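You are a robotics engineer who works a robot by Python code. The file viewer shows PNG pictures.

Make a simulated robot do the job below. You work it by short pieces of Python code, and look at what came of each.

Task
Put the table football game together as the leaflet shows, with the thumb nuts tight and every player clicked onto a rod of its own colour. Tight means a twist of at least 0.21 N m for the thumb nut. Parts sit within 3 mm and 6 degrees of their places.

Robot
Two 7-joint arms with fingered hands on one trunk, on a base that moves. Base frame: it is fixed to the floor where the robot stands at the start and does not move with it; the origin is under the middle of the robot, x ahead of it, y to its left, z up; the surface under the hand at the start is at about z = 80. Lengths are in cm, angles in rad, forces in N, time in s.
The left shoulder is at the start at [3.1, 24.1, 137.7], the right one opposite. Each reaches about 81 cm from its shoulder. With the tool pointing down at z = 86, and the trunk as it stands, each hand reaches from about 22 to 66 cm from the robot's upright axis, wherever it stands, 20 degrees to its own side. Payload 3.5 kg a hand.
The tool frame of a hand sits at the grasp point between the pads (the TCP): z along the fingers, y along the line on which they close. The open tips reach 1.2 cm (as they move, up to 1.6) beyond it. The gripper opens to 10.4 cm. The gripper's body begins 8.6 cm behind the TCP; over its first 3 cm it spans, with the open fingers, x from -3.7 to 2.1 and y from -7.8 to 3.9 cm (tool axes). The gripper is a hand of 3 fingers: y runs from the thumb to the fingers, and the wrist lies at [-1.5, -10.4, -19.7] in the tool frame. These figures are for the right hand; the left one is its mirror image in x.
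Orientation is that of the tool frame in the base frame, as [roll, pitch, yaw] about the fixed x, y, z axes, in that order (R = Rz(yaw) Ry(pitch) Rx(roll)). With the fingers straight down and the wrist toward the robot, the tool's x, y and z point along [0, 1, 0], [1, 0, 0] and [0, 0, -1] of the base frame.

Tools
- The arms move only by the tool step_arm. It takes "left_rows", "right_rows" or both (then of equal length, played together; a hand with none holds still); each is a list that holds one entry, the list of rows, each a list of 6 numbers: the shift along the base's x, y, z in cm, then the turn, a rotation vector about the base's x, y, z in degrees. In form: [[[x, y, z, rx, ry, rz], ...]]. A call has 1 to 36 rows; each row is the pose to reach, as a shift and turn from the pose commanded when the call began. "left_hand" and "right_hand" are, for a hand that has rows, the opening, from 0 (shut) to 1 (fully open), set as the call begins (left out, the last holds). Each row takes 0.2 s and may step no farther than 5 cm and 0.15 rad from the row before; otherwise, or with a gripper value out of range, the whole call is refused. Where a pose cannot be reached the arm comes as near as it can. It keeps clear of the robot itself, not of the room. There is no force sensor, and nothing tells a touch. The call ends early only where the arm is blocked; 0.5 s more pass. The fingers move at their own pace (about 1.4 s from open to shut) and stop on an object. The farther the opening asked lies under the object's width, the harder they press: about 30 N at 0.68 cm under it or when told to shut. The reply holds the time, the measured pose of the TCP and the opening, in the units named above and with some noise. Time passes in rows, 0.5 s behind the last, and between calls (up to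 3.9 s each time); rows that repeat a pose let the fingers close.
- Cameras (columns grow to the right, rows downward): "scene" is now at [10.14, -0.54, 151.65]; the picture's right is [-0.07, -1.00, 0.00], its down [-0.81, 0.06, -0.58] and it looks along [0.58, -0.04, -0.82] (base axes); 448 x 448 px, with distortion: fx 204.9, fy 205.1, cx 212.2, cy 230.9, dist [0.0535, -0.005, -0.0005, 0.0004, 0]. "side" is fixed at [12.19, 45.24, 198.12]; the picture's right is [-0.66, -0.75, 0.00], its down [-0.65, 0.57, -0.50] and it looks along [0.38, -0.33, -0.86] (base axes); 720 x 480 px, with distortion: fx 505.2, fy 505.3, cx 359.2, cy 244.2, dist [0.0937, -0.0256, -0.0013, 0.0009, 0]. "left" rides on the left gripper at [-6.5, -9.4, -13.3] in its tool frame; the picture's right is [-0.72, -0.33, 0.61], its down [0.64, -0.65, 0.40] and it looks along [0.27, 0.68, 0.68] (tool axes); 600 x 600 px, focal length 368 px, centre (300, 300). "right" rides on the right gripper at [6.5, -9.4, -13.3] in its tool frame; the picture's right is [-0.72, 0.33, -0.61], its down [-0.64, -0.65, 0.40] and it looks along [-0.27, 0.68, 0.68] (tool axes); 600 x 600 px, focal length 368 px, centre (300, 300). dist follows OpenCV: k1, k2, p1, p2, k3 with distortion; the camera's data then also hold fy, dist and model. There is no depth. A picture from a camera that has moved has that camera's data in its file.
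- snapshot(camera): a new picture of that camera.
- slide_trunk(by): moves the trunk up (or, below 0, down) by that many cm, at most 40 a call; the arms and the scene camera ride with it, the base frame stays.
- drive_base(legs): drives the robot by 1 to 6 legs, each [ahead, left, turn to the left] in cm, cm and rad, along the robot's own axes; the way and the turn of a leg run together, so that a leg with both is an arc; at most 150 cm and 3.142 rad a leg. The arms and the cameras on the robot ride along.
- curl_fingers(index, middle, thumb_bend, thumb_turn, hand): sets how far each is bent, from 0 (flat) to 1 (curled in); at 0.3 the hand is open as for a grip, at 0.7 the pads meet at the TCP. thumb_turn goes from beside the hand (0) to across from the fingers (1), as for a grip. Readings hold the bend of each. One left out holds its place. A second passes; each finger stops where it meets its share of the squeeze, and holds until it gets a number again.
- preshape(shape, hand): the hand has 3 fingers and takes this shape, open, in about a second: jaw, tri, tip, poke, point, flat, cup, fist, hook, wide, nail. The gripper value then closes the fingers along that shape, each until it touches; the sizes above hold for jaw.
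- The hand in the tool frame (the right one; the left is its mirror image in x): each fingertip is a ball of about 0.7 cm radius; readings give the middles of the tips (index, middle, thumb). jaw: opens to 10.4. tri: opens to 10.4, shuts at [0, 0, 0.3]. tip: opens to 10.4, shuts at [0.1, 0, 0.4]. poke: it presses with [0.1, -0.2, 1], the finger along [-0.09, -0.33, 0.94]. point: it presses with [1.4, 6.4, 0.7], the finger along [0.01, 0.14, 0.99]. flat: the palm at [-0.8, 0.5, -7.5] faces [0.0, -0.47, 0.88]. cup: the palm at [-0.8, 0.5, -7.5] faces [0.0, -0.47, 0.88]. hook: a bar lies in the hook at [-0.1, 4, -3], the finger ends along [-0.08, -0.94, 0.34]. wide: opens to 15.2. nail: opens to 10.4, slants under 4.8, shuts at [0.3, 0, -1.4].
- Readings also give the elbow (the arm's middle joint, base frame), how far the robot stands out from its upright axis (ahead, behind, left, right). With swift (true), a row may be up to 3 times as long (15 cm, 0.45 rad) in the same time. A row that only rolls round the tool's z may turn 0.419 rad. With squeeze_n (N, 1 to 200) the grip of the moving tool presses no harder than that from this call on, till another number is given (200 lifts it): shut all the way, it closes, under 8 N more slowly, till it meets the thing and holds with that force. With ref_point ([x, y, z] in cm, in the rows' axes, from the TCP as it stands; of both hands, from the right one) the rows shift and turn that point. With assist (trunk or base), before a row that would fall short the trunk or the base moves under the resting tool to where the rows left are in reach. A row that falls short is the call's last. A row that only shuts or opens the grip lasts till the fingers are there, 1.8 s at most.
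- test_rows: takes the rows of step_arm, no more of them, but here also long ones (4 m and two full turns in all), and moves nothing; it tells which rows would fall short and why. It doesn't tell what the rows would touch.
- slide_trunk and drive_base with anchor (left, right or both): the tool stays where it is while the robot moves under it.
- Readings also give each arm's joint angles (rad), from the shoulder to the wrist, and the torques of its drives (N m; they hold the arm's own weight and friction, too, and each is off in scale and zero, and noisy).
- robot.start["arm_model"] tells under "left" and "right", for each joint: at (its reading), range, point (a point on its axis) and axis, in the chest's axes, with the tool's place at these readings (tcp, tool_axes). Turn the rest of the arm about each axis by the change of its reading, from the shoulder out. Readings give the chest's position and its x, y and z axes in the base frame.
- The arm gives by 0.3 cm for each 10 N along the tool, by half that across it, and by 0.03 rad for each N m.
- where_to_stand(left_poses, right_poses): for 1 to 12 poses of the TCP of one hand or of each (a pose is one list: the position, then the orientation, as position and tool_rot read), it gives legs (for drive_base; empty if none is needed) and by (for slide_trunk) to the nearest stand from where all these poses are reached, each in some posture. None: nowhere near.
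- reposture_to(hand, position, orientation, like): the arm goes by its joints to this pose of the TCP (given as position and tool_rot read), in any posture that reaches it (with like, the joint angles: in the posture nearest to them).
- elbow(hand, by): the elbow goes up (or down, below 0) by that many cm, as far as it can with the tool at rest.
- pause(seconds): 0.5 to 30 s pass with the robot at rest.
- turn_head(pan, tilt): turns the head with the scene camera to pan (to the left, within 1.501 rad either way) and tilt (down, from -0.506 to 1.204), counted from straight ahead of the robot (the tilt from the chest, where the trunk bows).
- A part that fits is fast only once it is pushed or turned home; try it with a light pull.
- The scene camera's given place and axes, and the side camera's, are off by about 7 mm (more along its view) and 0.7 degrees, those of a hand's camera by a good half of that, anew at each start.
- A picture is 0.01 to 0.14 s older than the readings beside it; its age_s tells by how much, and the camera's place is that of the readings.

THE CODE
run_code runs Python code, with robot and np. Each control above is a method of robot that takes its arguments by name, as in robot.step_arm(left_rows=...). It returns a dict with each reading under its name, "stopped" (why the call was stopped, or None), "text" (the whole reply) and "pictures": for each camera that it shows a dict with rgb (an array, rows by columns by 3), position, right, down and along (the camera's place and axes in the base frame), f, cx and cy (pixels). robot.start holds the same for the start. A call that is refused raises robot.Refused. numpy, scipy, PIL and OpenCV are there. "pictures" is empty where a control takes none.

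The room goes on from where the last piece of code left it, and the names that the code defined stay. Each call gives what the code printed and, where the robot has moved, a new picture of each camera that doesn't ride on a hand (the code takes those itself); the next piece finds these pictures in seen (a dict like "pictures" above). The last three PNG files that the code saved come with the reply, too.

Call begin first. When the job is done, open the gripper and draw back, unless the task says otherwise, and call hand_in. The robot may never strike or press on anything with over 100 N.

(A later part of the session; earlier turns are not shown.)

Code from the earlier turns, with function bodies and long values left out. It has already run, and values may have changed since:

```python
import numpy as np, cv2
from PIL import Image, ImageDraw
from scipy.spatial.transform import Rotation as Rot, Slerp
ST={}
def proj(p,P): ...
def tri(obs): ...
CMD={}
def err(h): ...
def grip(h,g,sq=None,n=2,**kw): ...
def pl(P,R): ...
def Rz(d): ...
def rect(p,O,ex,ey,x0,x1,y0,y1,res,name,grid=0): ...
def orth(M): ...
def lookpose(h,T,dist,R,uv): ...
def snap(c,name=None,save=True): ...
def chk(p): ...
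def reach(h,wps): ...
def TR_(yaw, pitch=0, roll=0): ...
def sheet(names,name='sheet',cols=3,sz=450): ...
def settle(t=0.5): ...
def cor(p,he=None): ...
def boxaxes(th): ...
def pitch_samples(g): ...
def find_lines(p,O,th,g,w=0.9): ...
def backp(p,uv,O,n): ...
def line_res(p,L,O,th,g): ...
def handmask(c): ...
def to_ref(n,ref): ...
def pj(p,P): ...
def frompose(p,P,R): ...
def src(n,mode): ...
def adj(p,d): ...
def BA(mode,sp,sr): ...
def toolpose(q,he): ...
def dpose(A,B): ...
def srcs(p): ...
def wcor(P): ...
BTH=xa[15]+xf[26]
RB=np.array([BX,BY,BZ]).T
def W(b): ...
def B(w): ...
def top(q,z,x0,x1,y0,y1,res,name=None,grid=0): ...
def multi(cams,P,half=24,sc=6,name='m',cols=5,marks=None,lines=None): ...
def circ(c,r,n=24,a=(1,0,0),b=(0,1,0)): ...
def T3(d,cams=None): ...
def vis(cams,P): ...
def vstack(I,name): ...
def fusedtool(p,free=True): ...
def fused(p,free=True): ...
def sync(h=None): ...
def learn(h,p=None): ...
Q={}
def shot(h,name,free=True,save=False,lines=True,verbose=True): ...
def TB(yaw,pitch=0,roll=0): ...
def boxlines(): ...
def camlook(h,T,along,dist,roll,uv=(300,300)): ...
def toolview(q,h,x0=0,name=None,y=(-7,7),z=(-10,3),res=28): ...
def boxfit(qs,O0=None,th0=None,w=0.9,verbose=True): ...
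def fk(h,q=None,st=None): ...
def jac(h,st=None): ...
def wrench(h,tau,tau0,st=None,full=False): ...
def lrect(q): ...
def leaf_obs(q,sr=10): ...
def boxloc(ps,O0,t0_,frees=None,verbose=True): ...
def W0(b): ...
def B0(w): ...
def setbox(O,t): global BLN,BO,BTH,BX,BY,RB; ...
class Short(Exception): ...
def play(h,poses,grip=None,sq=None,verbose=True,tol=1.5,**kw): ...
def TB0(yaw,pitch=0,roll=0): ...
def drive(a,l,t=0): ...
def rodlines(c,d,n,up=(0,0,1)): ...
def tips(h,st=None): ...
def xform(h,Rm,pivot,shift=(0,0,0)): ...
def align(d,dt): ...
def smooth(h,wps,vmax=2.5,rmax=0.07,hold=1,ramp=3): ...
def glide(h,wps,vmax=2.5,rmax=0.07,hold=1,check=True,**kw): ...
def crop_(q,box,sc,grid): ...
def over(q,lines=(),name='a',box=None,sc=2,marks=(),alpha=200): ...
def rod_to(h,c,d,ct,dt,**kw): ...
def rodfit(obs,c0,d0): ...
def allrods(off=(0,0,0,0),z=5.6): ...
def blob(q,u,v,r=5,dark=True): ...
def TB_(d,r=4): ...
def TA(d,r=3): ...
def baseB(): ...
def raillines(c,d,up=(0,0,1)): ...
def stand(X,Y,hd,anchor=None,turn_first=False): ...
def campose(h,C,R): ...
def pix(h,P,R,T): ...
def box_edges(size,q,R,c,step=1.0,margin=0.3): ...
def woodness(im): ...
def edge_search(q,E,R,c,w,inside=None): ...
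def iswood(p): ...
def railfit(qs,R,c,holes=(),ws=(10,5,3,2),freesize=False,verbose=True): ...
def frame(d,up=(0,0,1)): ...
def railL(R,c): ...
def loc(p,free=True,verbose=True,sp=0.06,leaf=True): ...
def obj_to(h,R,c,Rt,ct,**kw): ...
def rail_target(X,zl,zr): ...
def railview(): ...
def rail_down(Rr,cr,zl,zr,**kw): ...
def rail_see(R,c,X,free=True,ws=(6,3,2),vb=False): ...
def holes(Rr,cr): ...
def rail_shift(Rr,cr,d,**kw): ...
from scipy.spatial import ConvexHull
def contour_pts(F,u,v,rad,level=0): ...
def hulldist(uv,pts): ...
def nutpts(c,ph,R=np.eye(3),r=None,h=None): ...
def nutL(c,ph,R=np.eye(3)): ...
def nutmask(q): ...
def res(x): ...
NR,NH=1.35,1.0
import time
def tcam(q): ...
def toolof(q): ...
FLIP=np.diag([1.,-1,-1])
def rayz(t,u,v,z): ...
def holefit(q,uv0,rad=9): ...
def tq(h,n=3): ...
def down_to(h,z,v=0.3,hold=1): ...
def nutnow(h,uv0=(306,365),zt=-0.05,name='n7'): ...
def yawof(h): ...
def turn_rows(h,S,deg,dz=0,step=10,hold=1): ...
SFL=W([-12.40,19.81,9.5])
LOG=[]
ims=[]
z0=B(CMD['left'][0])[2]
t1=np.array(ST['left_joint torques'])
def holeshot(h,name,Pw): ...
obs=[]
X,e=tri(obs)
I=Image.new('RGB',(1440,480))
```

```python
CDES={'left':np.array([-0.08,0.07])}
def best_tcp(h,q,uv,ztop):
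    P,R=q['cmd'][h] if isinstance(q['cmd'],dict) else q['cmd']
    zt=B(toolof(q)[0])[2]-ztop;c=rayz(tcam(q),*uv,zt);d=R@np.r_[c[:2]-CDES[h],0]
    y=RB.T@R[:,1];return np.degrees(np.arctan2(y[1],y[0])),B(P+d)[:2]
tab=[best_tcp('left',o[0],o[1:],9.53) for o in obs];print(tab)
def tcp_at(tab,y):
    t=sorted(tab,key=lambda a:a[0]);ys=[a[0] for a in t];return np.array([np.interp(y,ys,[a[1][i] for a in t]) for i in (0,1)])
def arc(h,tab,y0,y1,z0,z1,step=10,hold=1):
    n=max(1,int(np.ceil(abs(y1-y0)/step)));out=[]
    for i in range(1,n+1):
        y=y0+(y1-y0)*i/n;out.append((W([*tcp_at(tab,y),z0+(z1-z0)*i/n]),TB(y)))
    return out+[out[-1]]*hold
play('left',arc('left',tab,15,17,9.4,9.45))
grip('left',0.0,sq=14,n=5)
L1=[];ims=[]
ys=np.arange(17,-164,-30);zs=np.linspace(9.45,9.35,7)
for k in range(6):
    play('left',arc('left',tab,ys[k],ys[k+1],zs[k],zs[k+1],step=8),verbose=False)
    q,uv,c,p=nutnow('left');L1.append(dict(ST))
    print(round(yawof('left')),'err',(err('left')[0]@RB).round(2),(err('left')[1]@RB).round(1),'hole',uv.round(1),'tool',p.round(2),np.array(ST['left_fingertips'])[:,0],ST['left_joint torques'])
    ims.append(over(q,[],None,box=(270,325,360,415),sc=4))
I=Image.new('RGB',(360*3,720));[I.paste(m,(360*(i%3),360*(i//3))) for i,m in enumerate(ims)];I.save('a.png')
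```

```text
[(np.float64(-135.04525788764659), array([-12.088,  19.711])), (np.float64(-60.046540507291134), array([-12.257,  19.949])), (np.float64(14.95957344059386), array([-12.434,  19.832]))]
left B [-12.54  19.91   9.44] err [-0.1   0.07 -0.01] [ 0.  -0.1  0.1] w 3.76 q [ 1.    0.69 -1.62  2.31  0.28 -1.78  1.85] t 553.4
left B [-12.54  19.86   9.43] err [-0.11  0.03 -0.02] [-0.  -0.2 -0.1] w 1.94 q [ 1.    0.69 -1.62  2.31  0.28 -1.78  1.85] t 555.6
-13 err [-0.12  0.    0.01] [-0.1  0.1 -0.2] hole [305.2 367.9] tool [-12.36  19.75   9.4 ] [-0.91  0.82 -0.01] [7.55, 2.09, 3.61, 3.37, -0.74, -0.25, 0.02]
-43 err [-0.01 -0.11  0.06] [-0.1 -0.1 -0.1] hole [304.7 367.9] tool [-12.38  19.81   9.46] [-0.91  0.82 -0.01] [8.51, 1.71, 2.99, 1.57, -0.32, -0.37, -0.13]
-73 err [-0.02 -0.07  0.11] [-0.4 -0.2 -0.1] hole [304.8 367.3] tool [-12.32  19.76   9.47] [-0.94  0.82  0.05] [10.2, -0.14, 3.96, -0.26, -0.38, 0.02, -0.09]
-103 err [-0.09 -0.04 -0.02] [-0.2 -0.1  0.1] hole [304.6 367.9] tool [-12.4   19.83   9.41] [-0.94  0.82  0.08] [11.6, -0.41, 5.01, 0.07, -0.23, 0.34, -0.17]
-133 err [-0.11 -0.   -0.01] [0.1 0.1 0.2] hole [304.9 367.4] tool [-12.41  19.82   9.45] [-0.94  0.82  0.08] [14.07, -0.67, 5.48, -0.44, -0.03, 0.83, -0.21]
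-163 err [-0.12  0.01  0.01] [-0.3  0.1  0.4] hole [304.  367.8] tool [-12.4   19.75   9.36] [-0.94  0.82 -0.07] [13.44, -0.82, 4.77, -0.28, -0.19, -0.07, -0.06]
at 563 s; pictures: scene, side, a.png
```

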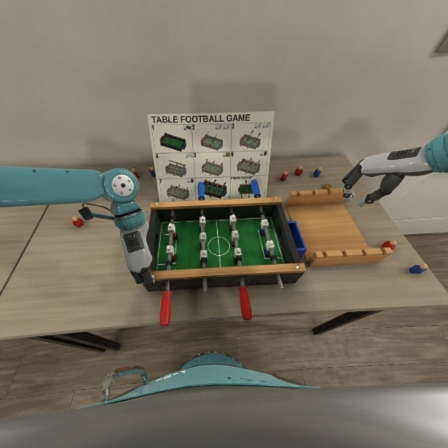

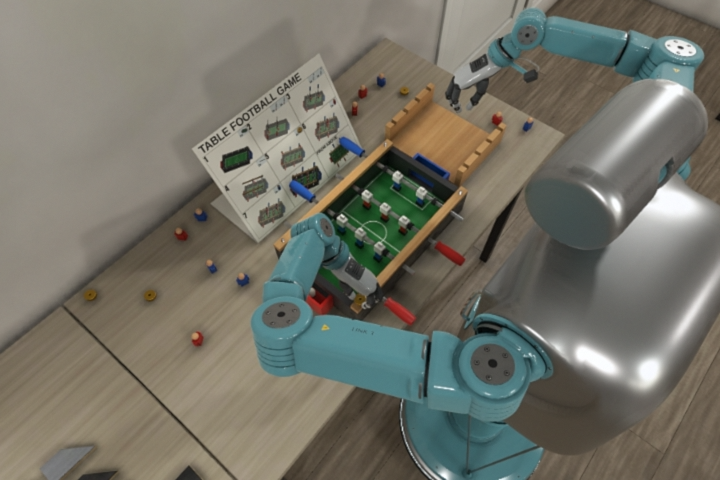

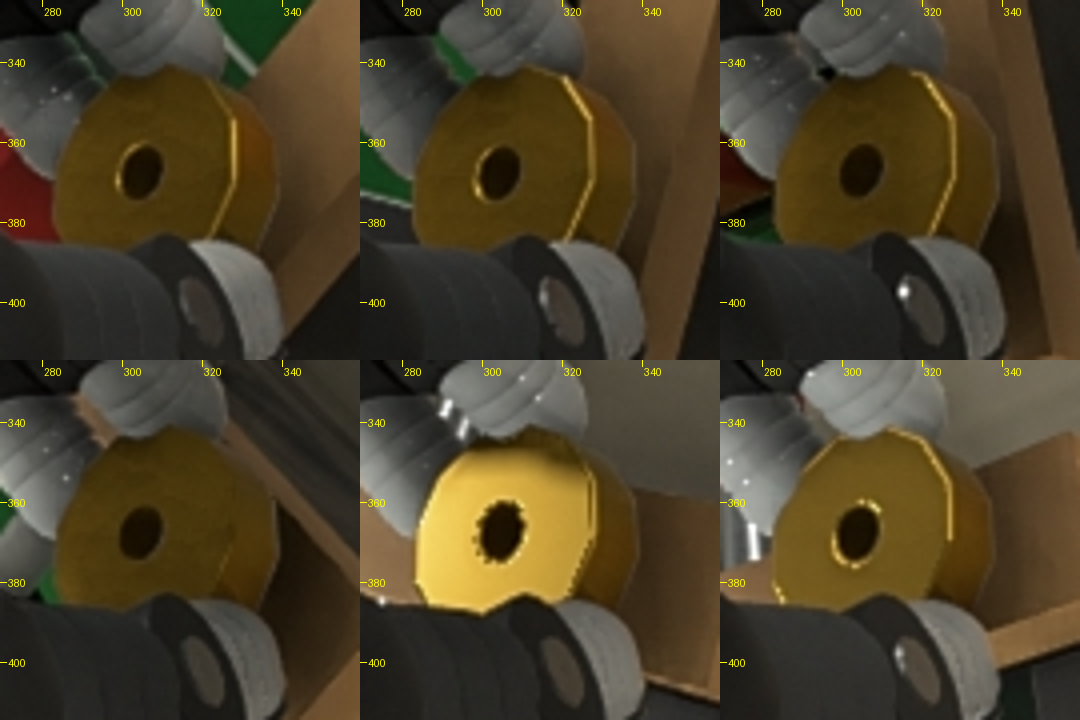

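```python
CDES={'left':np.array([-0.04,0.02])}
def back(h,tab,y0,y1,z,S,n=3,pic='a'):
    grip(h,0.37,n=4)
    obs=[];ys=np.linspace(y0,y1,n)
    for k in range(n):
        if k: play(h,arc(h,tab,ys[k-1],ys[k],z,z,step=15,hold=2),verbose=False)
        q,uv=holeshot(h,'m%d'%k,S);obs.append((q,*uv))
    X,e=tri(obs);print('nut',B(X).round(2),'res',np.abs(e).max().round(1))
    tb=[best_tcp(h,o[0],o[1:],B(X)[2]) for o in obs];print([(round(a),b.round(2)) for a,b in tb])
    return X,obs,tb
def nutphase(obs,X):
    sc=[];phs=np.arange(0,30,1.0)
    G_=[]
    for o in obs:
        im=cv2.GaussianBlur(o[0]['rgb'].astype('f4'),(0,0),0.6);im=np.sqrt(im)
        G_.append(im)
    for ph in phs:
        tot=0
        for o,im in zip(obs,G_):
            q=o[0];c=np.array(o[1:])-proj(q,X)[0];best=0
            for rr in (1.31,1.35,1.39):
                uv=proj(q,nutpts(X,BTH+np.radians(ph),r=rr))+c;hl=uv[ConvexHull(uv).vertices];s=0
                for a,b in zip(hl,np.roll(hl,-1,0)):
                    L=np.linalg.norm(b-a);nn=np.array([(b-a)[1],-(b-a)[0]])/L;p=np.linspace(a,b,12)
                    f=lambda p:cv2.remap(im,p[:,0].astype('f4')[None],p[:,1].astype('f4')[None],cv2.INTER_LINEAR)[0]
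                    s+=L*np.minimum(np.linalg.norm(f(p+0.6*nn)-f(p-0.6*nn),axis=1),2.5).mean()
                best=max(best,s)
            tot+=best
        sc.append(tot)
    sc=np.array(sc);z=(sc*np.exp(2j*np.pi*phs/30)).sum();return (np.angle(z)/2/np.pi*30)%30,abs(z)/sc.sum()
def nutpics(obs,X,ph,name='a'):
    I=Image.new('RGB',(480*len(obs),480))
    for i,o in enumerate(obs):
        u,v=int(o[1]),int(o[2]);I.paste(over(o[0],nutL(X,BTH+np.radians(ph)),None,box=(u-40,v-44,u+56,v+52),sc=5,alpha=90),(480*i,0))
    I.save(name+'.png')
print(nutphase(obs,X))
X,obs,tab=back('left',tab,-163,17,9.35,W([-12.42,19.79,9.42]),n=4)
ph,cf=nutphase(obs,X);print(ph,cf);nutpics(obs[1:],X,ph)
```

```text
(np.float64(21.960140154168265), np.float64(0.01500959196667085))
left B [-12.16  19.65   9.43] err [-0.06 -0.06  0.09] [-0.   0.   0.5] w 3.78 q [ 1.51  0.53 -1.93  1.54  2.1  -1.35 -1.99] t 564.8
nut [-12.4   19.8    9.47] res 1.1
[(-163, array([-12.21,  19.66])), (-103, array([-12.21,  19.85])), (-43, array([-12.28,  19.86])), (17, array([-12.4 ,  19.81]))]
19.39635268307682 0.014861865763822611
at 569 s; pictures: scene, side, a.png
```

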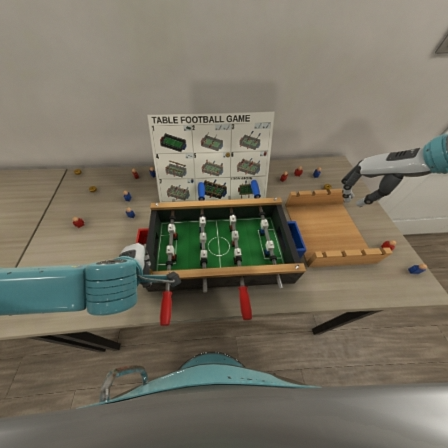

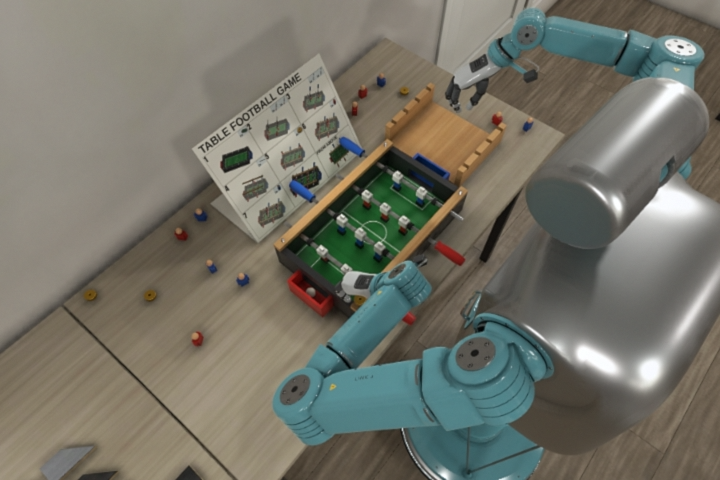

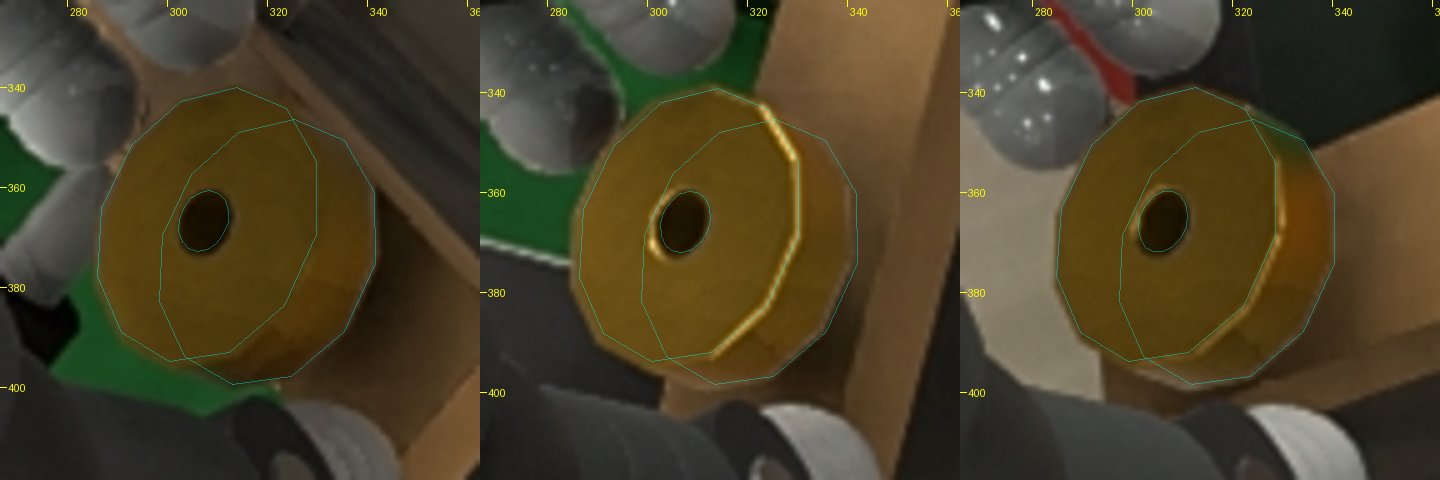

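```python
def flex(h):
    t=np.array(ST[h+'_fingertips']);return round((t[0,0]+t[1,0])/2-t[2,0],2)
def stroke(h,tab,y0,y1,ztop,sq=14,seg=30,ref=None,stop=0.3,pic=True):
    z0=ztop-0.07;play(h,arc(h,tab,yawof(h),y0,z0,z0),verbose=False)
    grip(h,0.0,sq=sq,n=5,verbose=False);f0=flex(h)
    n=int(round(abs(y1-y0)/seg));ys=np.linspace(y0,y1,n+1);zs=z0-np.abs(ys-y0)/360*0.1
    L=[];ims=[];msg=[]
    for k in range(n):
        play(h,arc(h,tab,ys[k],ys[k+1],zs[k],zs[k+1],step=8),verbose=False)
        L.append(dict(ST));w=wrench(h,ST[h+'_joint torques'],ref[k][h+'_joint torques'],full=True) if ref and k<len(ref) else np.zeros(6)
        msg.append('%d: flex %.2f Mz %.2f F %s'%(ys[k+1],flex(h)-f0,w[5],w[:3].round(0)))
        if pic: ims.append(over(snap(h,save=False),[],None,box=(260,315,360,415) if h=='left' else (240,315,340,415),sc=3))
        if abs(flex(h)-f0)>stop: break
    print(' | '.join(msg))
    if pic:
        I=Image.new('RGB',(300*len(ims),300));[I.paste(m,(300*i,0)) for i,m in enumerate(ims)];I.save('b.png')
    return L,ys[k+1]
ref=L1
for it in range(3):
    y0=17+((ph-17+15)%30-15)
    L,ye=stroke('left',tab,y0,y0-180,B(X)[2],ref=ref)
    if ye>y0-179: print('stopped at',ye);break
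    ref=L
    X,obs,tb=back('left',tab,ye,17,B(X)[2]-0.12,X-[0,0,0.05],n=3);ph,cf=nutphase(obs,X);print('phase',round(ph,1),'expected',round(ye%30,1),round(cf,3))
```

```text
-10: flex 0.01 Mz 0.32 F [ 0. -4. -1.] | -40: flex 0.08 Mz 0.18 F [-3. -1.  2.] | -70: flex -0.17 Mz 0.37 F [-7. -1.  3.] | -100: flex -0.10 Mz 0.69 F [-7.  0.  1.] | -130: flex -0.04 Mz -0.08 F [-4.  1.  1.] | -160: flex -0.06 Mz 0.19 F [-3. -2.  1.]
left B [-12.27  19.72   9.37] err [-0.06  0.06  0.02] [-0.  -0.1 -0.1] w 3.99 q [ 1.47  0.55 -1.88  1.55  2.07 -1.35 -1.96] t 580.4
nut [-12.39  19.8    9.44] res 0.9
[(-161, array([-12.25,  19.64])), (-72, array([-12.22,  19.94])), (17, array([-12.47,  19.82]))]
phase 23.2 expected 19.4 0.019
-6: flex 0.02 Mz -0.12 F [0. 3. 1.] | -36: flex 0.06 Mz -0.02 F [2. 2. 1.] | -66: flex 0.08 Mz 0.24 F [ 1.  1. -1.] | -96: flex -0.05 Mz -0.45 F [ 6. -0. -2.] | -126: flex -0.05 Mz 0.64 F [-4. -1.  1.] | -156: flex -0.05 Mz 0.17 F [-3. -1. -1.]
left B [-12.25  19.6    9.26] err [-0.04 -0.08 -0.05] [-0.1 -0.1 -0. ] w 3.9 q [ 1.47  0.57 -1.87  1.57  2.07 -1.32 -1.9 ] t 596.2
nut [-12.41  19.75   9.38] res 0.5
[(-157, array([-12.19,  19.79])), (-70, array([-12.33,  19.9 ])), (17, array([-12.42,  19.8 ]))]
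phase 27.5 expected 23.2 0.018
-2: flex -0.03 Mz 0.25 F [-0. -4. -2.] | -32: flex -0.07 Mz 0.31 F [-7.  1.  4.] | -62: flex 0.20 Mz 0.26 F [-4.  2.  1.] | -92: flex 0.07 Mz 0.07 F [-2. -0.  2.] | -122: flex 0.07 Mz -0.44 F [ 3.  1. -1.] | -152: flex 0.05 Mz -0.17 F [3. 2. 1.]
left B [-12.29  19.62   9.3 ] err [-0.08 -0.07  0.04] [0.1 0.3 0.2] w 3.8 q [ 1.46  0.59 -1.87  1.58  2.08 -1.28 -1.86] t 612.4
nut [-12.41  19.81   9.32] res 0.9
[(-152, array([-12.17,  19.74])), (-68, array([-12.28,  19.99])), (17, array([-12.53,  19.85]))]
phase 24.2 expected 27.5 0.01
at 616 s; pictures: scene, side, b.png
```

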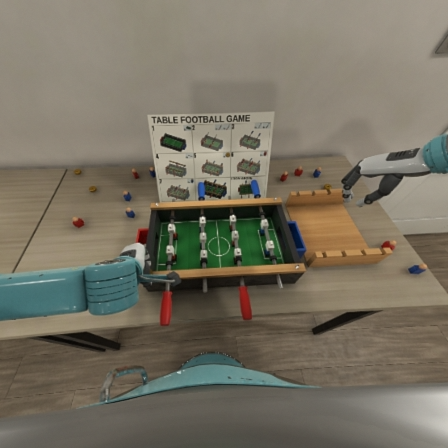

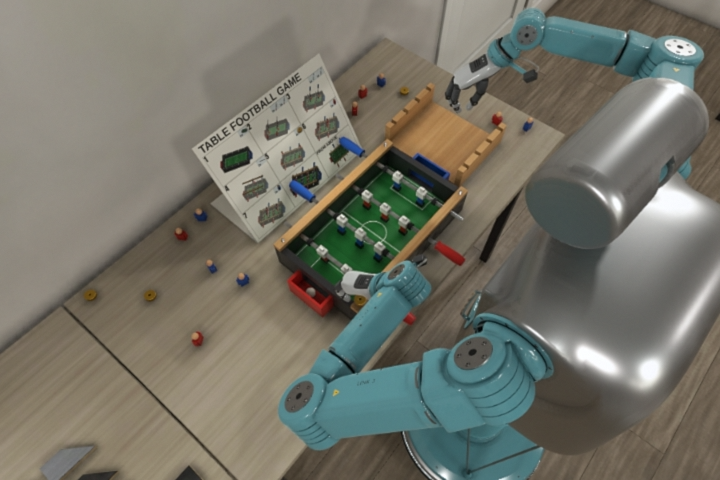

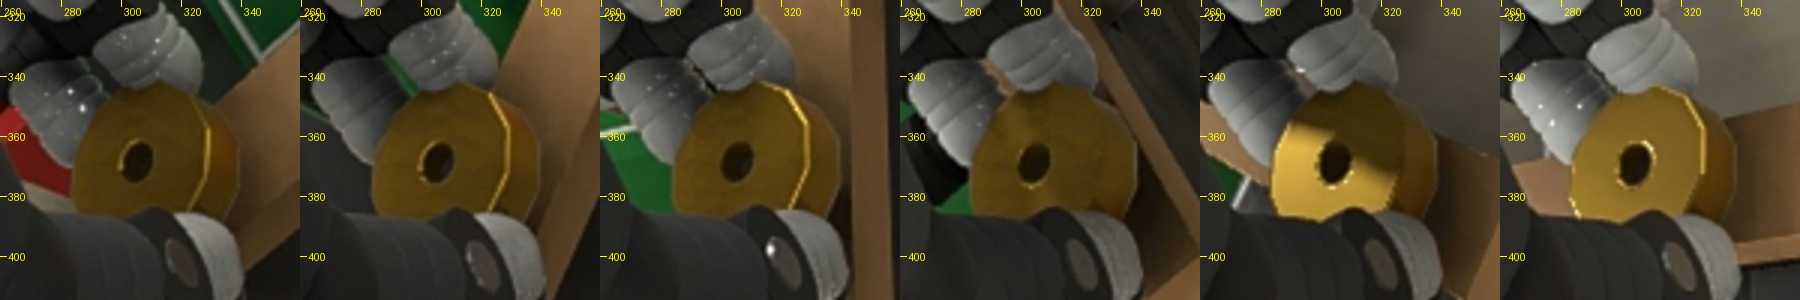

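```python
def stroke(h,tab,y0,y1,ztop,sq=14,seg=30,stop=0.3,pic='b'):
    z0=ztop-0.07;play(h,arc(h,tab,yawof(h),y0,z0,z0),verbose=False)
    grip(h,0.0,sq=sq,n=5,verbose=False);f0=flex(h)
    n=int(round(abs(y1-y0)/seg));ys=np.linspace(y0,y1,n+1);zs=z0-np.abs(ys-y0)/360*0.1
    L=[];ims=[];msg=[];box=(260,315,360,415) if h=='left' else (240,315,340,415)
    ims.append(over(snap(h,save=False),[],None,box=box,sc=4))
    for k in range(n):
        play(h,arc(h,tab,ys[k],ys[k+1],zs[k],zs[k+1],step=8),verbose=False)
        L.append(dict(ST))
        msg.append('%d: flex %.2f'%(ys[k+1],flex(h)-f0))
        ims.append(over(snap(h,save=False),[],None,box=box,sc=4))
        if abs(flex(h)-f0)>stop: break
    print(' | '.join(msg))
    I=Image.new('RGB',(1600,400*(-(-len(ims)//4))));[I.paste(m,(400*(i%4),400*(i//4))) for i,m in enumerate(ims)];I.save(pic+'.png')
    return L,ys[k+1]
tab=[(-160,np.array([-12.27,19.71])),(-103,np.array([-12.28,19.85])),(-70,np.array([-12.3,19.9])),(-43,np.array([-12.33,19.88])),(17,np.array([-12.48,19.83]))]
for it in range(3):
    y0=17+((ph-17+15)%30-15)
    L,ye=stroke('left',tab,y0,y0-180,B(X)[2],pic='abc'[it])
    if ye>y0-179: print('stopped at',ye);break
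    X,obs,tb=back('left',tab,ye,17,B(X)[2]-0.12,X-[0,0,0.05],n=3);ph,cf=nutphase(obs,X);print('phase',round(ph,1),'expected',round(ye%30,1),round(cf,3))
```

```text
-5: flex 0.00 | -35: flex 0.07 | -65: flex 0.03 | -95: flex 0.06 | -125: flex 0.06 | -155: flex 0.06
left B [-12.41  19.56   9.21] err [-0.14 -0.16  0.01] [-0.1  0.2  0.3] w 3.83 q [ 1.44  0.58 -1.84  1.57  2.06 -1.33 -1.89] t 629.3
nut [-12.41  19.75   9.31] res 0.7
[(-156, array([-12.17,  19.68])), (-69, array([-12.23,  19.92])), (17, array([-12.46,  19.75]))]
phase 29.4 expected 24.2 0.011
0: flex 0.00 | -30: flex -0.09 | -60: flex 0.00 | -90: flex -0.17 | -120: flex -0.11 | -150: flex -0.13
left B [-12.27  19.72   9.2 ] err [ 0.   -0.01  0.02] [-0.2 -0.1  0.4] w 3.79 q [ 1.43  0.62 -1.82  1.59  2.05 -1.29 -1.82] t 644.8
nut [-12.41  19.8    9.28] res 0.7
[(-151, array([-12.25,  19.69])), (-67, array([-12.28,  19.93])), (17, array([-12.46,  19.78]))]
phase 29.8 expected 29.4 0.018
0: flex 0.00 | -30: flex -0.06 | -60: flex 0.01 | -90: flex 0.29 | -120: flex -0.16 | -150: flex 0.09
left B [-12.3   19.65   9.15] err [-0.03 -0.08 -0.01] [0.2 0.1 0.1] w 3.8 q [ 1.45  0.61 -1.86  1.59  2.07 -1.27 -1.82] t 660.5
nut [-12.43  19.78   9.29] res 0.3
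[(-150, array([-12.22,  19.68])), (-67, array([-12.29,  19.92])), (17, array([-12.54,  19.9 ]))]
phase 6.1 expected 29.8 0.01
at 664 s; pictures: scene, side, a.png, b.png, c.png
```

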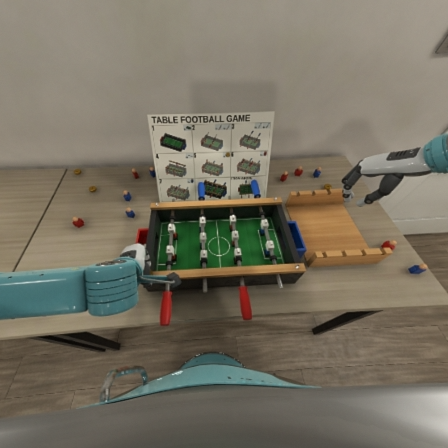

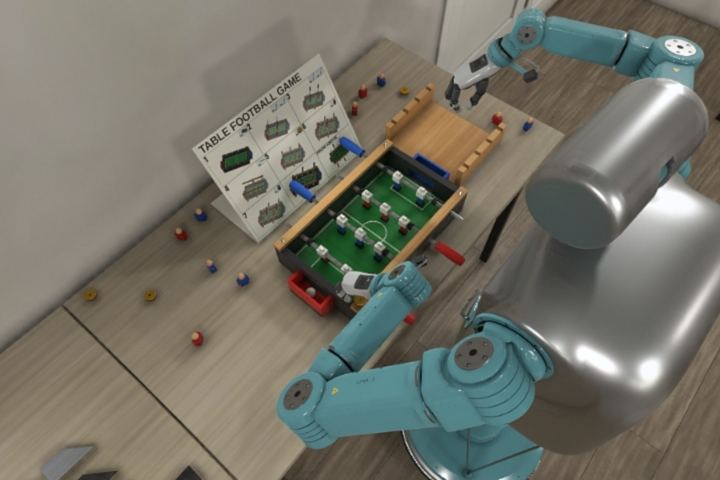

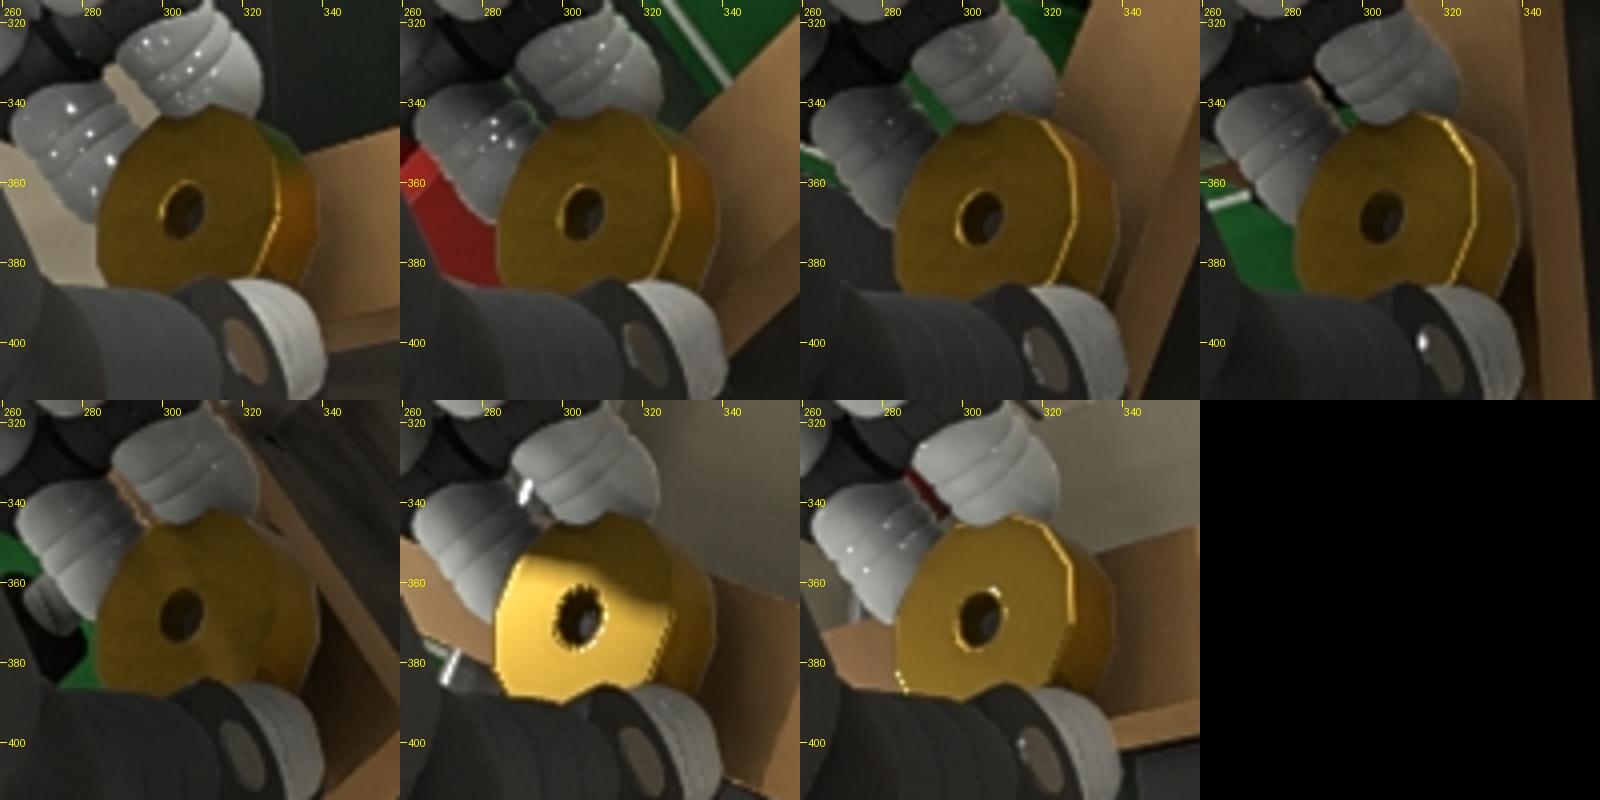

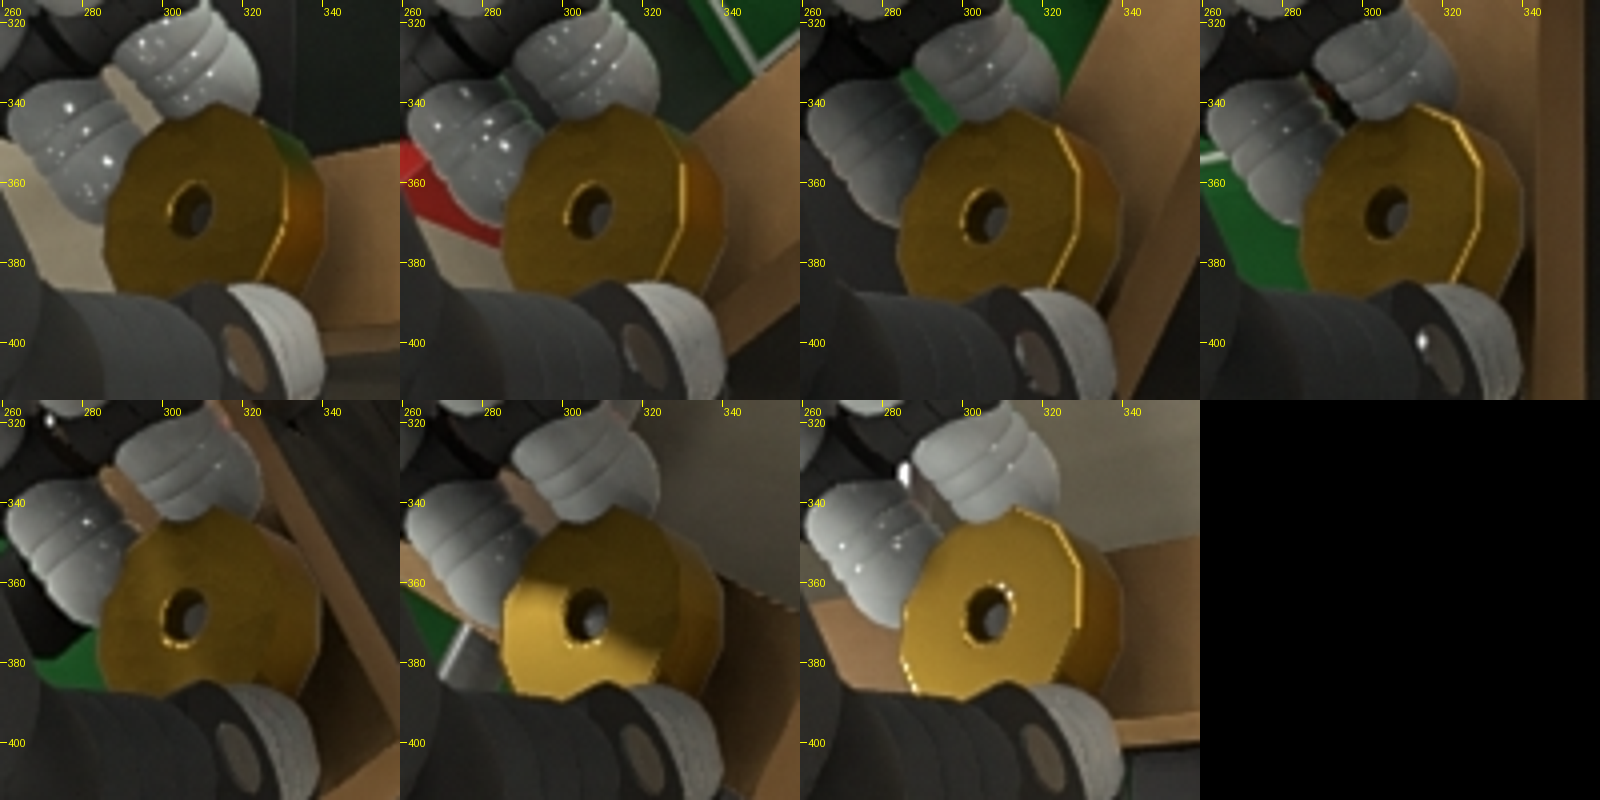

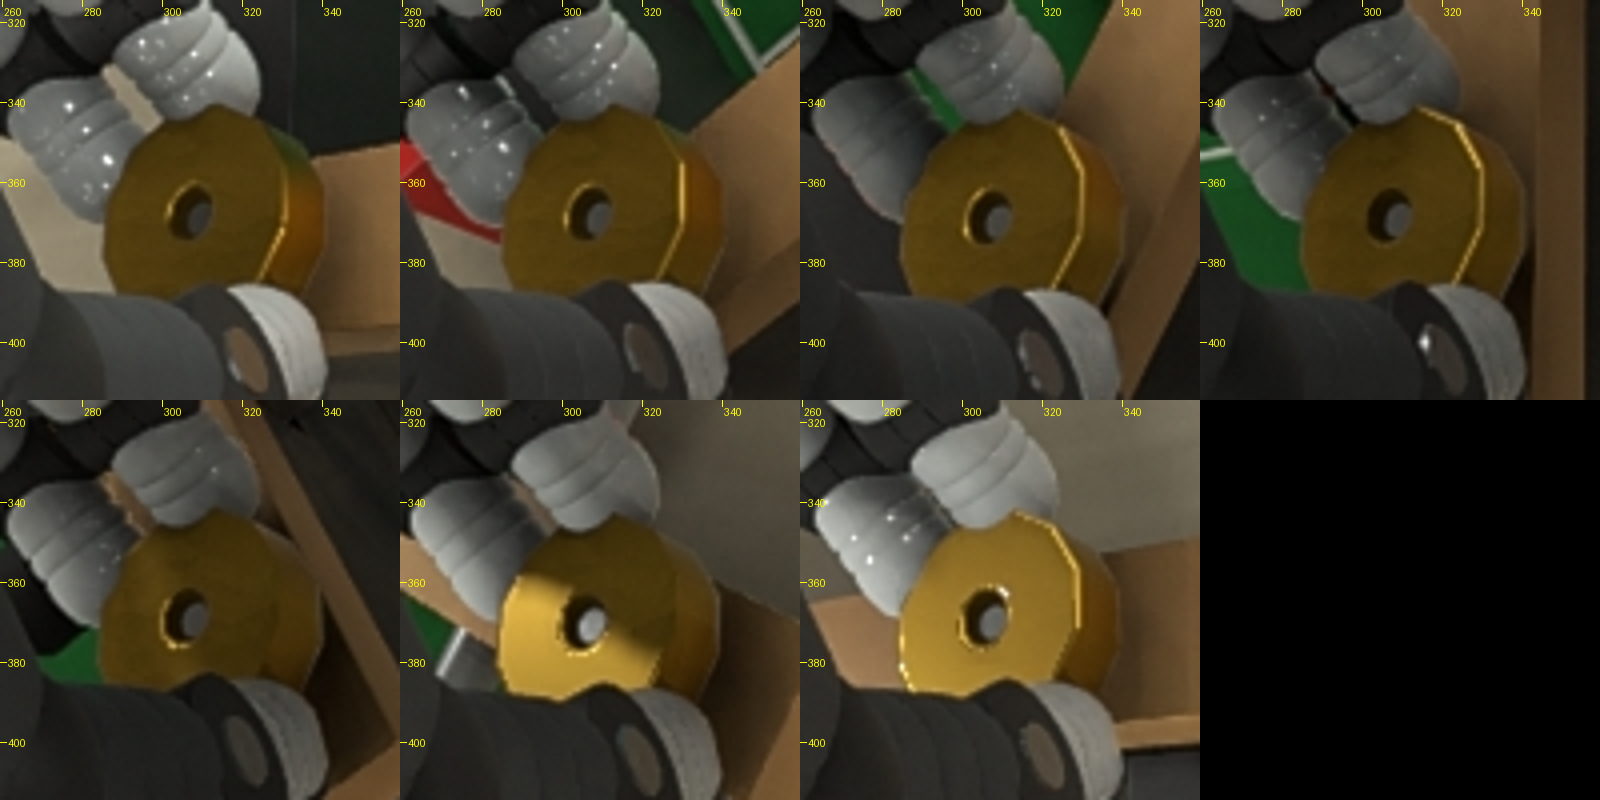

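```python
from scipy.optimize import minimize
def edgeimg(q):
    return np.sqrt(cv2.GaussianBlur(q['rgb'].astype('f4'),(0,0),0.6))
def samp(im,p): return cv2.remap(im,p[:,0].astype('f4')[None],p[:,1].astype('f4')[None],cv2.INTER_LINEAR)[0]
def brass(q):
    im=cv2.GaussianBlur(q['rgb'].astype('f4'),(0,0),0.5)+4;r,g,b=im[...,0],im[...,1],im[...,2]
    return np.dstack([2.2*np.log(r/b),2.2*np.log(r/g),np.log(r+g+b)*1.2]).astype('f4')
def outline_score(im,uv,skip=None):
    hl=uv[ConvexHull(uv).vertices];a=hl;b=np.roll(hl,-1,0);L=np.linalg.norm(b-a,axis=1);nn=np.c_[(b-a)[:,1],-(b-a)[:,0]]/L[:,None]
    t=(np.arange(10)+.5)/10;p=(a[:,None]+(b-a)[:,None]*t[None,:,None]).reshape(-1,2);n=np.repeat(nn,10,0);w=np.repeat(L,10)/10
    g=np.linalg.norm(samp(im,p+0.7*n)-samp(im,p-0.7*n),axis=1);g2=np.linalg.norm(samp(im,p+2.5*n)-samp(im,p-2.5*n),axis=1)
    s=g/(g2+0.25+0.3*g)
    if skip is not None: w=w*~skip(p)
    return (w*s).sum()/w.sum()
def nutoutline(q,c,R=np.eye(3),ph0=0,rng=3,skip=None,r=1.37):
    """returns pixel of the top middle, phase (deg), score"""
    im=brass(q);best=[]
    for ph in np.arange(0,30,5):
        uv=proj(q,nutpts(c,ph0+np.radians(ph),R,r=r))
        for du in np.arange(-rng,rng+.1,1):
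            for dv in np.arange(-rng,rng+.1,1): best.append((outline_score(im,uv+[du,dv],skip),du,dv,ph))
    best.sort(reverse=True);f=lambda x:-outline_score(im,proj(q,nutpts(c,ph0+np.radians(x[2]*5),R,r=r))+x[:2],skip)
    ss=[minimize(f,[b[1],b[2],b[3]/5],method='Nelder-Mead',options=dict(xatol=.03,fatol=1e-4,initial_simplex=np.array([b[1],b[2],b[3]/5])+np.vstack([np.zeros(3),np.eye(3)*.5]))) for b in best[:3]]
    s=min(ss,key=lambda s:s.fun);return proj(q,c)[0]+s.x[:2],(s.x[2]*5)%30,-s.fun
t=time.time()
o2=[]
for o in obs:
    uv,p_,s=nutoutline(o[0],X-[0,0,0.1],ph0=BTH);print(uv.round(1),np.round(o[1:],1),round(p_,1),round(s,2));o2.append((o[0],*uv))
X2,e=tri(o2);print(B(X2),e,time.time()-t)
nutpics(o2,X2,p_)
```

```text
[303.2 368.9] [304.1 368. ] 5.0 0.39
[304.9 368.6] [303.8 366.8] 2.9 0.42
[305.6 370.1] [304.8 368.7] 3.3 0.33
[-12.433  19.787   9.227] [array([ 1.7, -1. ]), array([-0.2, -1.2]), array([-0.1, -1.3])] 0.8365459442138672
at 664 s; pictures: a.png
```

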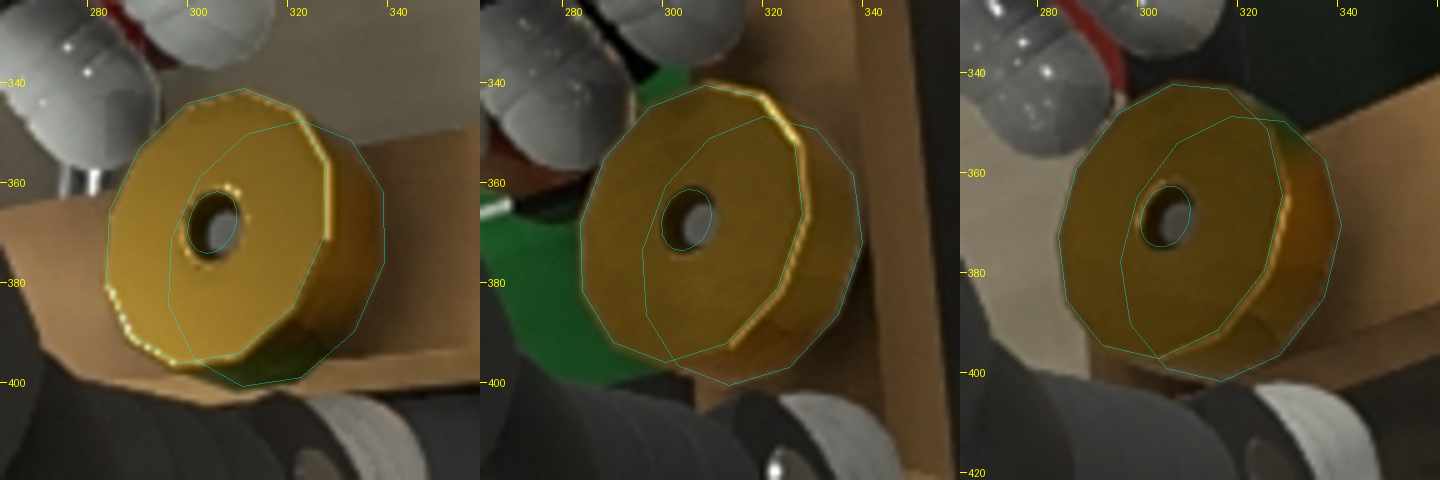

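```python
def inhand_phase(h,q):
    t=tcam(q);sk=(lambda p:(p[:,1]>381)&(p[:,0]<336)) if h=='left' else (lambda p:(p[:,1]>381)&(p[:,0]>264))
    uv,ph,s=nutoutline(t,np.array([0,0.0,0.0]),FLIP,skip=sk,rng=2);return (ph+15)%30-15,uv
def stroke(h,tab,y0,y1,ztop,sq=14,seg=20,stop=8,pic='b',regrip=True,sink=0.1):
    z0=ztop-0.07
    if regrip:
        play(h,arc(h,tab,yawof(h),y0,z0,z0),verbose=False);grip(h,0.0,sq=sq,n=5,verbose=False)
    f0=flex(h)
    n=int(round(abs(y1-y0)/seg));ys=np.linspace(y0,y1,n+1);zs=z0-np.abs(ys-y0)/360*sink
    ims=[];msg=[];box=(260,315,360,415) if h=='left' else (240,315,340,415)
    q=snap(h,save=False);p0,uv=inhand_phase(h,q);lag=0;pl_=p0
    ims.append(over(q,[],None,box=box,sc=3));msg.append('start %.0f'%p0)
    for k in range(n):
        play(h,arc(h,tab,ys[k],ys[k+1],zs[k],zs[k+1],step=7),verbose=False)
        q=snap(h,save=False);p,uv=inhand_phase(h,q);lag+=(p-pl_+7)%30-7;pl_=p
        msg.append('%d: flex %.2f lag %.0f'%(ys[k+1],flex(h)-f0,lag))
        ims.append(over(q,[],None,box=box,sc=3))
        if lag>stop: break
    print(' | '.join(msg))
    I=Image.new('RGB',(1500,300*(-(-len(ims)//5))));[I.paste(m,(300*(i%5),300*(i//5))) for i,m in enumerate(ims)];I.save(pic+'.png')
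    return lag,ys[k+1]
lag,ye=stroke('left',tab,33,33-180,9.2,pic='a')
```

```text
start 2 | 13: flex 0.03 lag 6 | -7: flex 0.03 lag 21
at 669 s; pictures: scene, side, a.png
```

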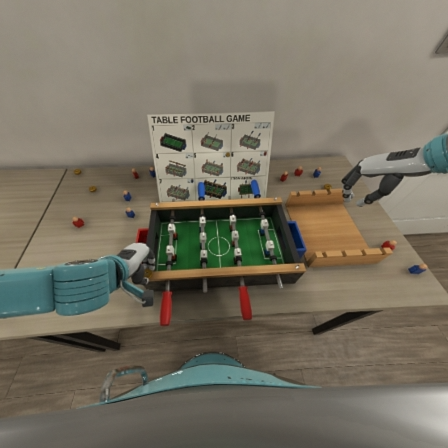

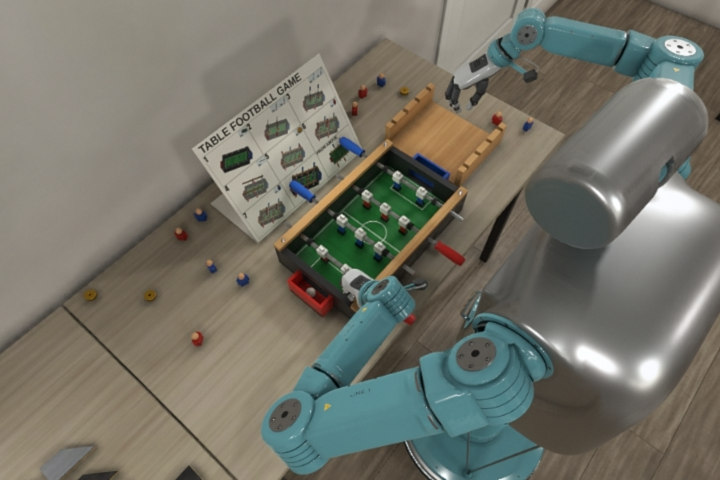

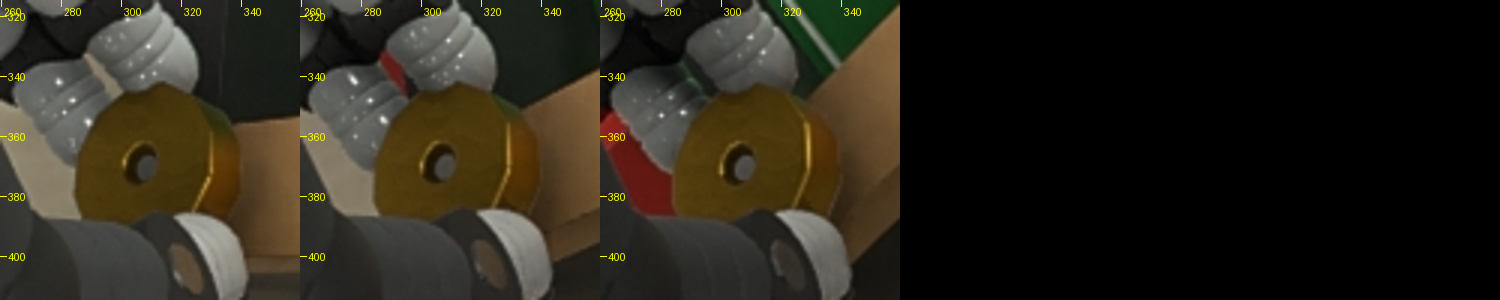

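```python
q=snap('left',save=False);t=tcam(q)
ph,uv=inhand_phase('left',q);print(ph,uv)
c=rayz(t,*uv,0)
I=Image.new('RGB',(1600,800))
I.paste(over(t,[],None,box=(270,330,350,410),sc=10),(0,0))
I.paste(over(t,nutL(c,np.radians(ph),FLIP),None,box=(270,330,350,410),sc=10,alpha=120),(800,0));I.save('a.png')
im=brass(t);sk=lambda p:(p[:,1]>381)&(p[:,0]<336)
for p_ in range(-15,15,3):
    uv_=proj(t,nutpts(np.zeros(3),np.radians(p_),FLIP,r=1.37))
    s=[(outline_score(im,uv_+[du,dv],sk),du,dv) for du in np.arange(-3,3.1,.5) for dv in np.arange(-3,3.1,.5)];print(p_,np.round(max(s),3))
```

```text
-12.184979255175783 [304.569 370.414]
-15 [ 0.331 -1.5    2.5  ]
-12 [ 0.332 -1.5    2.5  ]
-9 [ 0.331 -1.5    2.5  ]
-6 [ 0.324 -1.     2.   ]
-3 [ 0.324 -1.     2.   ]
0 [ 0.322 -1.5    2.   ]
3 [ 0.322 -1.5    2.   ]
6 [ 0.32 -2.    1.5 ]
9 [ 0.323 -2.     1.5  ]
12 [ 0.327 -1.5    2.5  ]
at 669 s; pictures: a.png
```

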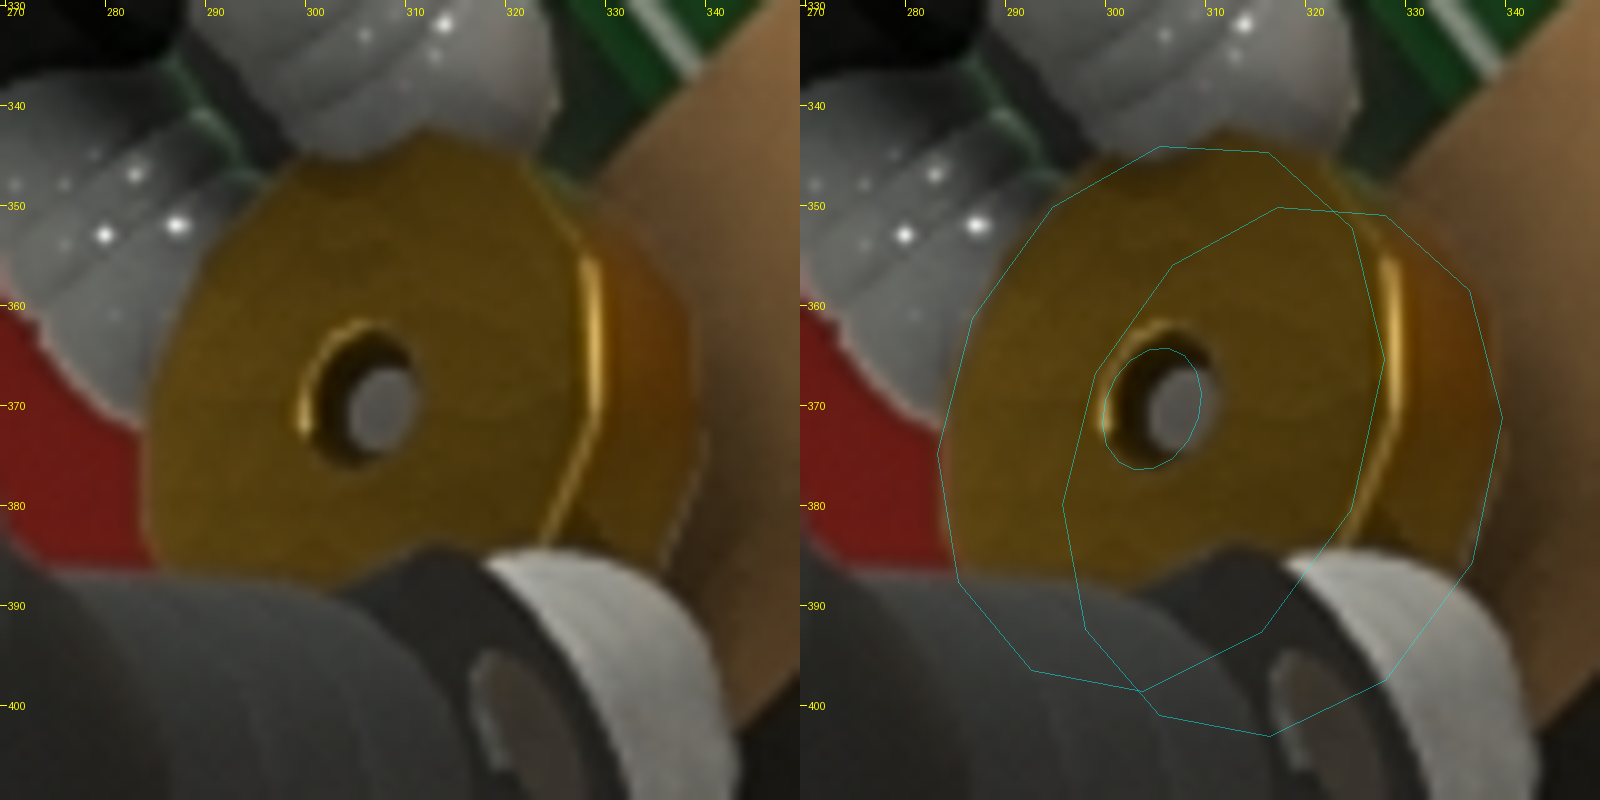

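```python
def edge_phase(q,c,R,skip=None,dbg=False):
    res=0.02;g=np.arange(-2.4,2.4,res);xx,yy=np.meshgrid(g,g)
    P=c+xx.reshape(-1,1)*R[:,0]+yy.reshape(-1,1)*R[:,1];uv=proj(q,P)
    im=cv2.remap(np.sqrt(q['rgb'].astype('f4')),uv[:,0].reshape(xx.shape).astype('f4'),uv[:,1].reshape(xx.shape).astype('f4'),cv2.INTER_CUBIC)
    im=cv2.GaussianBlur(im,(0,0),2.5);gx=cv2.Sobel(im,cv2.CV_32F,1,0);gy=cv2.Sobel(im,cv2.CV_32F,0,1)
    a=cv2.GaussianBlur(((gx**2-gy**2).sum(2)),(0,0),4);b=cv2.GaussianBlur((2*gx*gy).sum(2),(0,0),4);th=np.arctan2(b,a)/2;m=np.hypot(a,b)**0.25
    d=(c-R[:,2]*NH)-q['position'];cb=q['position']+d*((c-q['position'])@R[:,2])/(d@R[:,2])-c;cb=R.T@cb
    z=0;W_=0*m
    for (x0,y0,rr,front) in ((0,0,1.33,False),(cb[0],cb[1],1.27,True)):
        r=np.hypot(xx-x0,yy-y0);an=np.arctan2(yy-y0,xx-x0);dd=(th-an+np.pi/2)%np.pi-np.pi/2
        w=m*np.exp(-((r-rr)/0.14)**2)*(np.abs(dd)<np.radians(25))
        if front: w=w*(np.hypot(xx,yy)>1.5)
        if skip is not None: w=w*~skip(uv).reshape(xx.shape)
        z+=(w*(np.exp(12j*th)-0*np.exp(12j*an))).sum();W_=W_+w
    return (np.degrees(np.angle(z))/12)%30,abs(z)/W_.sum()
for o in o2: print(np.round(edge_phase(o[0],X2,RB),2))
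def inhand_phase(h,q):
    t=tcam(q)
    if h=='left': sk=lambda p:((p[:,1]>380)&(p[:,0]<337))|((p[:,1]<349)&(p[:,0]<312))|((p[:,1]<366)&(p[:,0]<296))
    else: sk=lambda p:((p[:,1]>380)&(p[:,0]>263))|((p[:,1]<349)&(p[:,0]>288))|((p[:,1]<366)&(p[:,0]>304))
    ph,cf=edge_phase(t,np.array([0.0,-0.05,0.0]),FLIP,sk);return (ph+15)%30-15,cf
print(inhand_phase('left',q))
for n in ('n4','n5','n6','n7'): print(n,inhand_phase('left',Q[n]))
```

```text
[2.59 0.34]
[3.46 0.47]
[2.79 0.37]
(np.float64(7.636499570956609), np.float64(0.27199616585494796))
n4 (np.float64(3.0789607237809307), np.float64(0.2605427023372942))
n5 (np.float64(3.9881144772116066), np.float64(0.4184411228044707))
n6 (np.float64(2.8185021544397273), np.float64(0.33622413712628807))
n7 (np.float64(6.083439164415626), np.float64(0.2713851837593415))
at 669 s; pictures: none, as the robot has not moved
```

```python
lag,ye=stroke('left',tab,-7,-147,9.19,pic='a',regrip=False)
```

```text
start 8 | -27: flex 0.17 lag 3 | -47: flex 0.25 lag 6 | -67: flex 0.20 lag 7 | -87: flex -0.16 lag 22
at 673 s; pictures: scene, side, a.png
```

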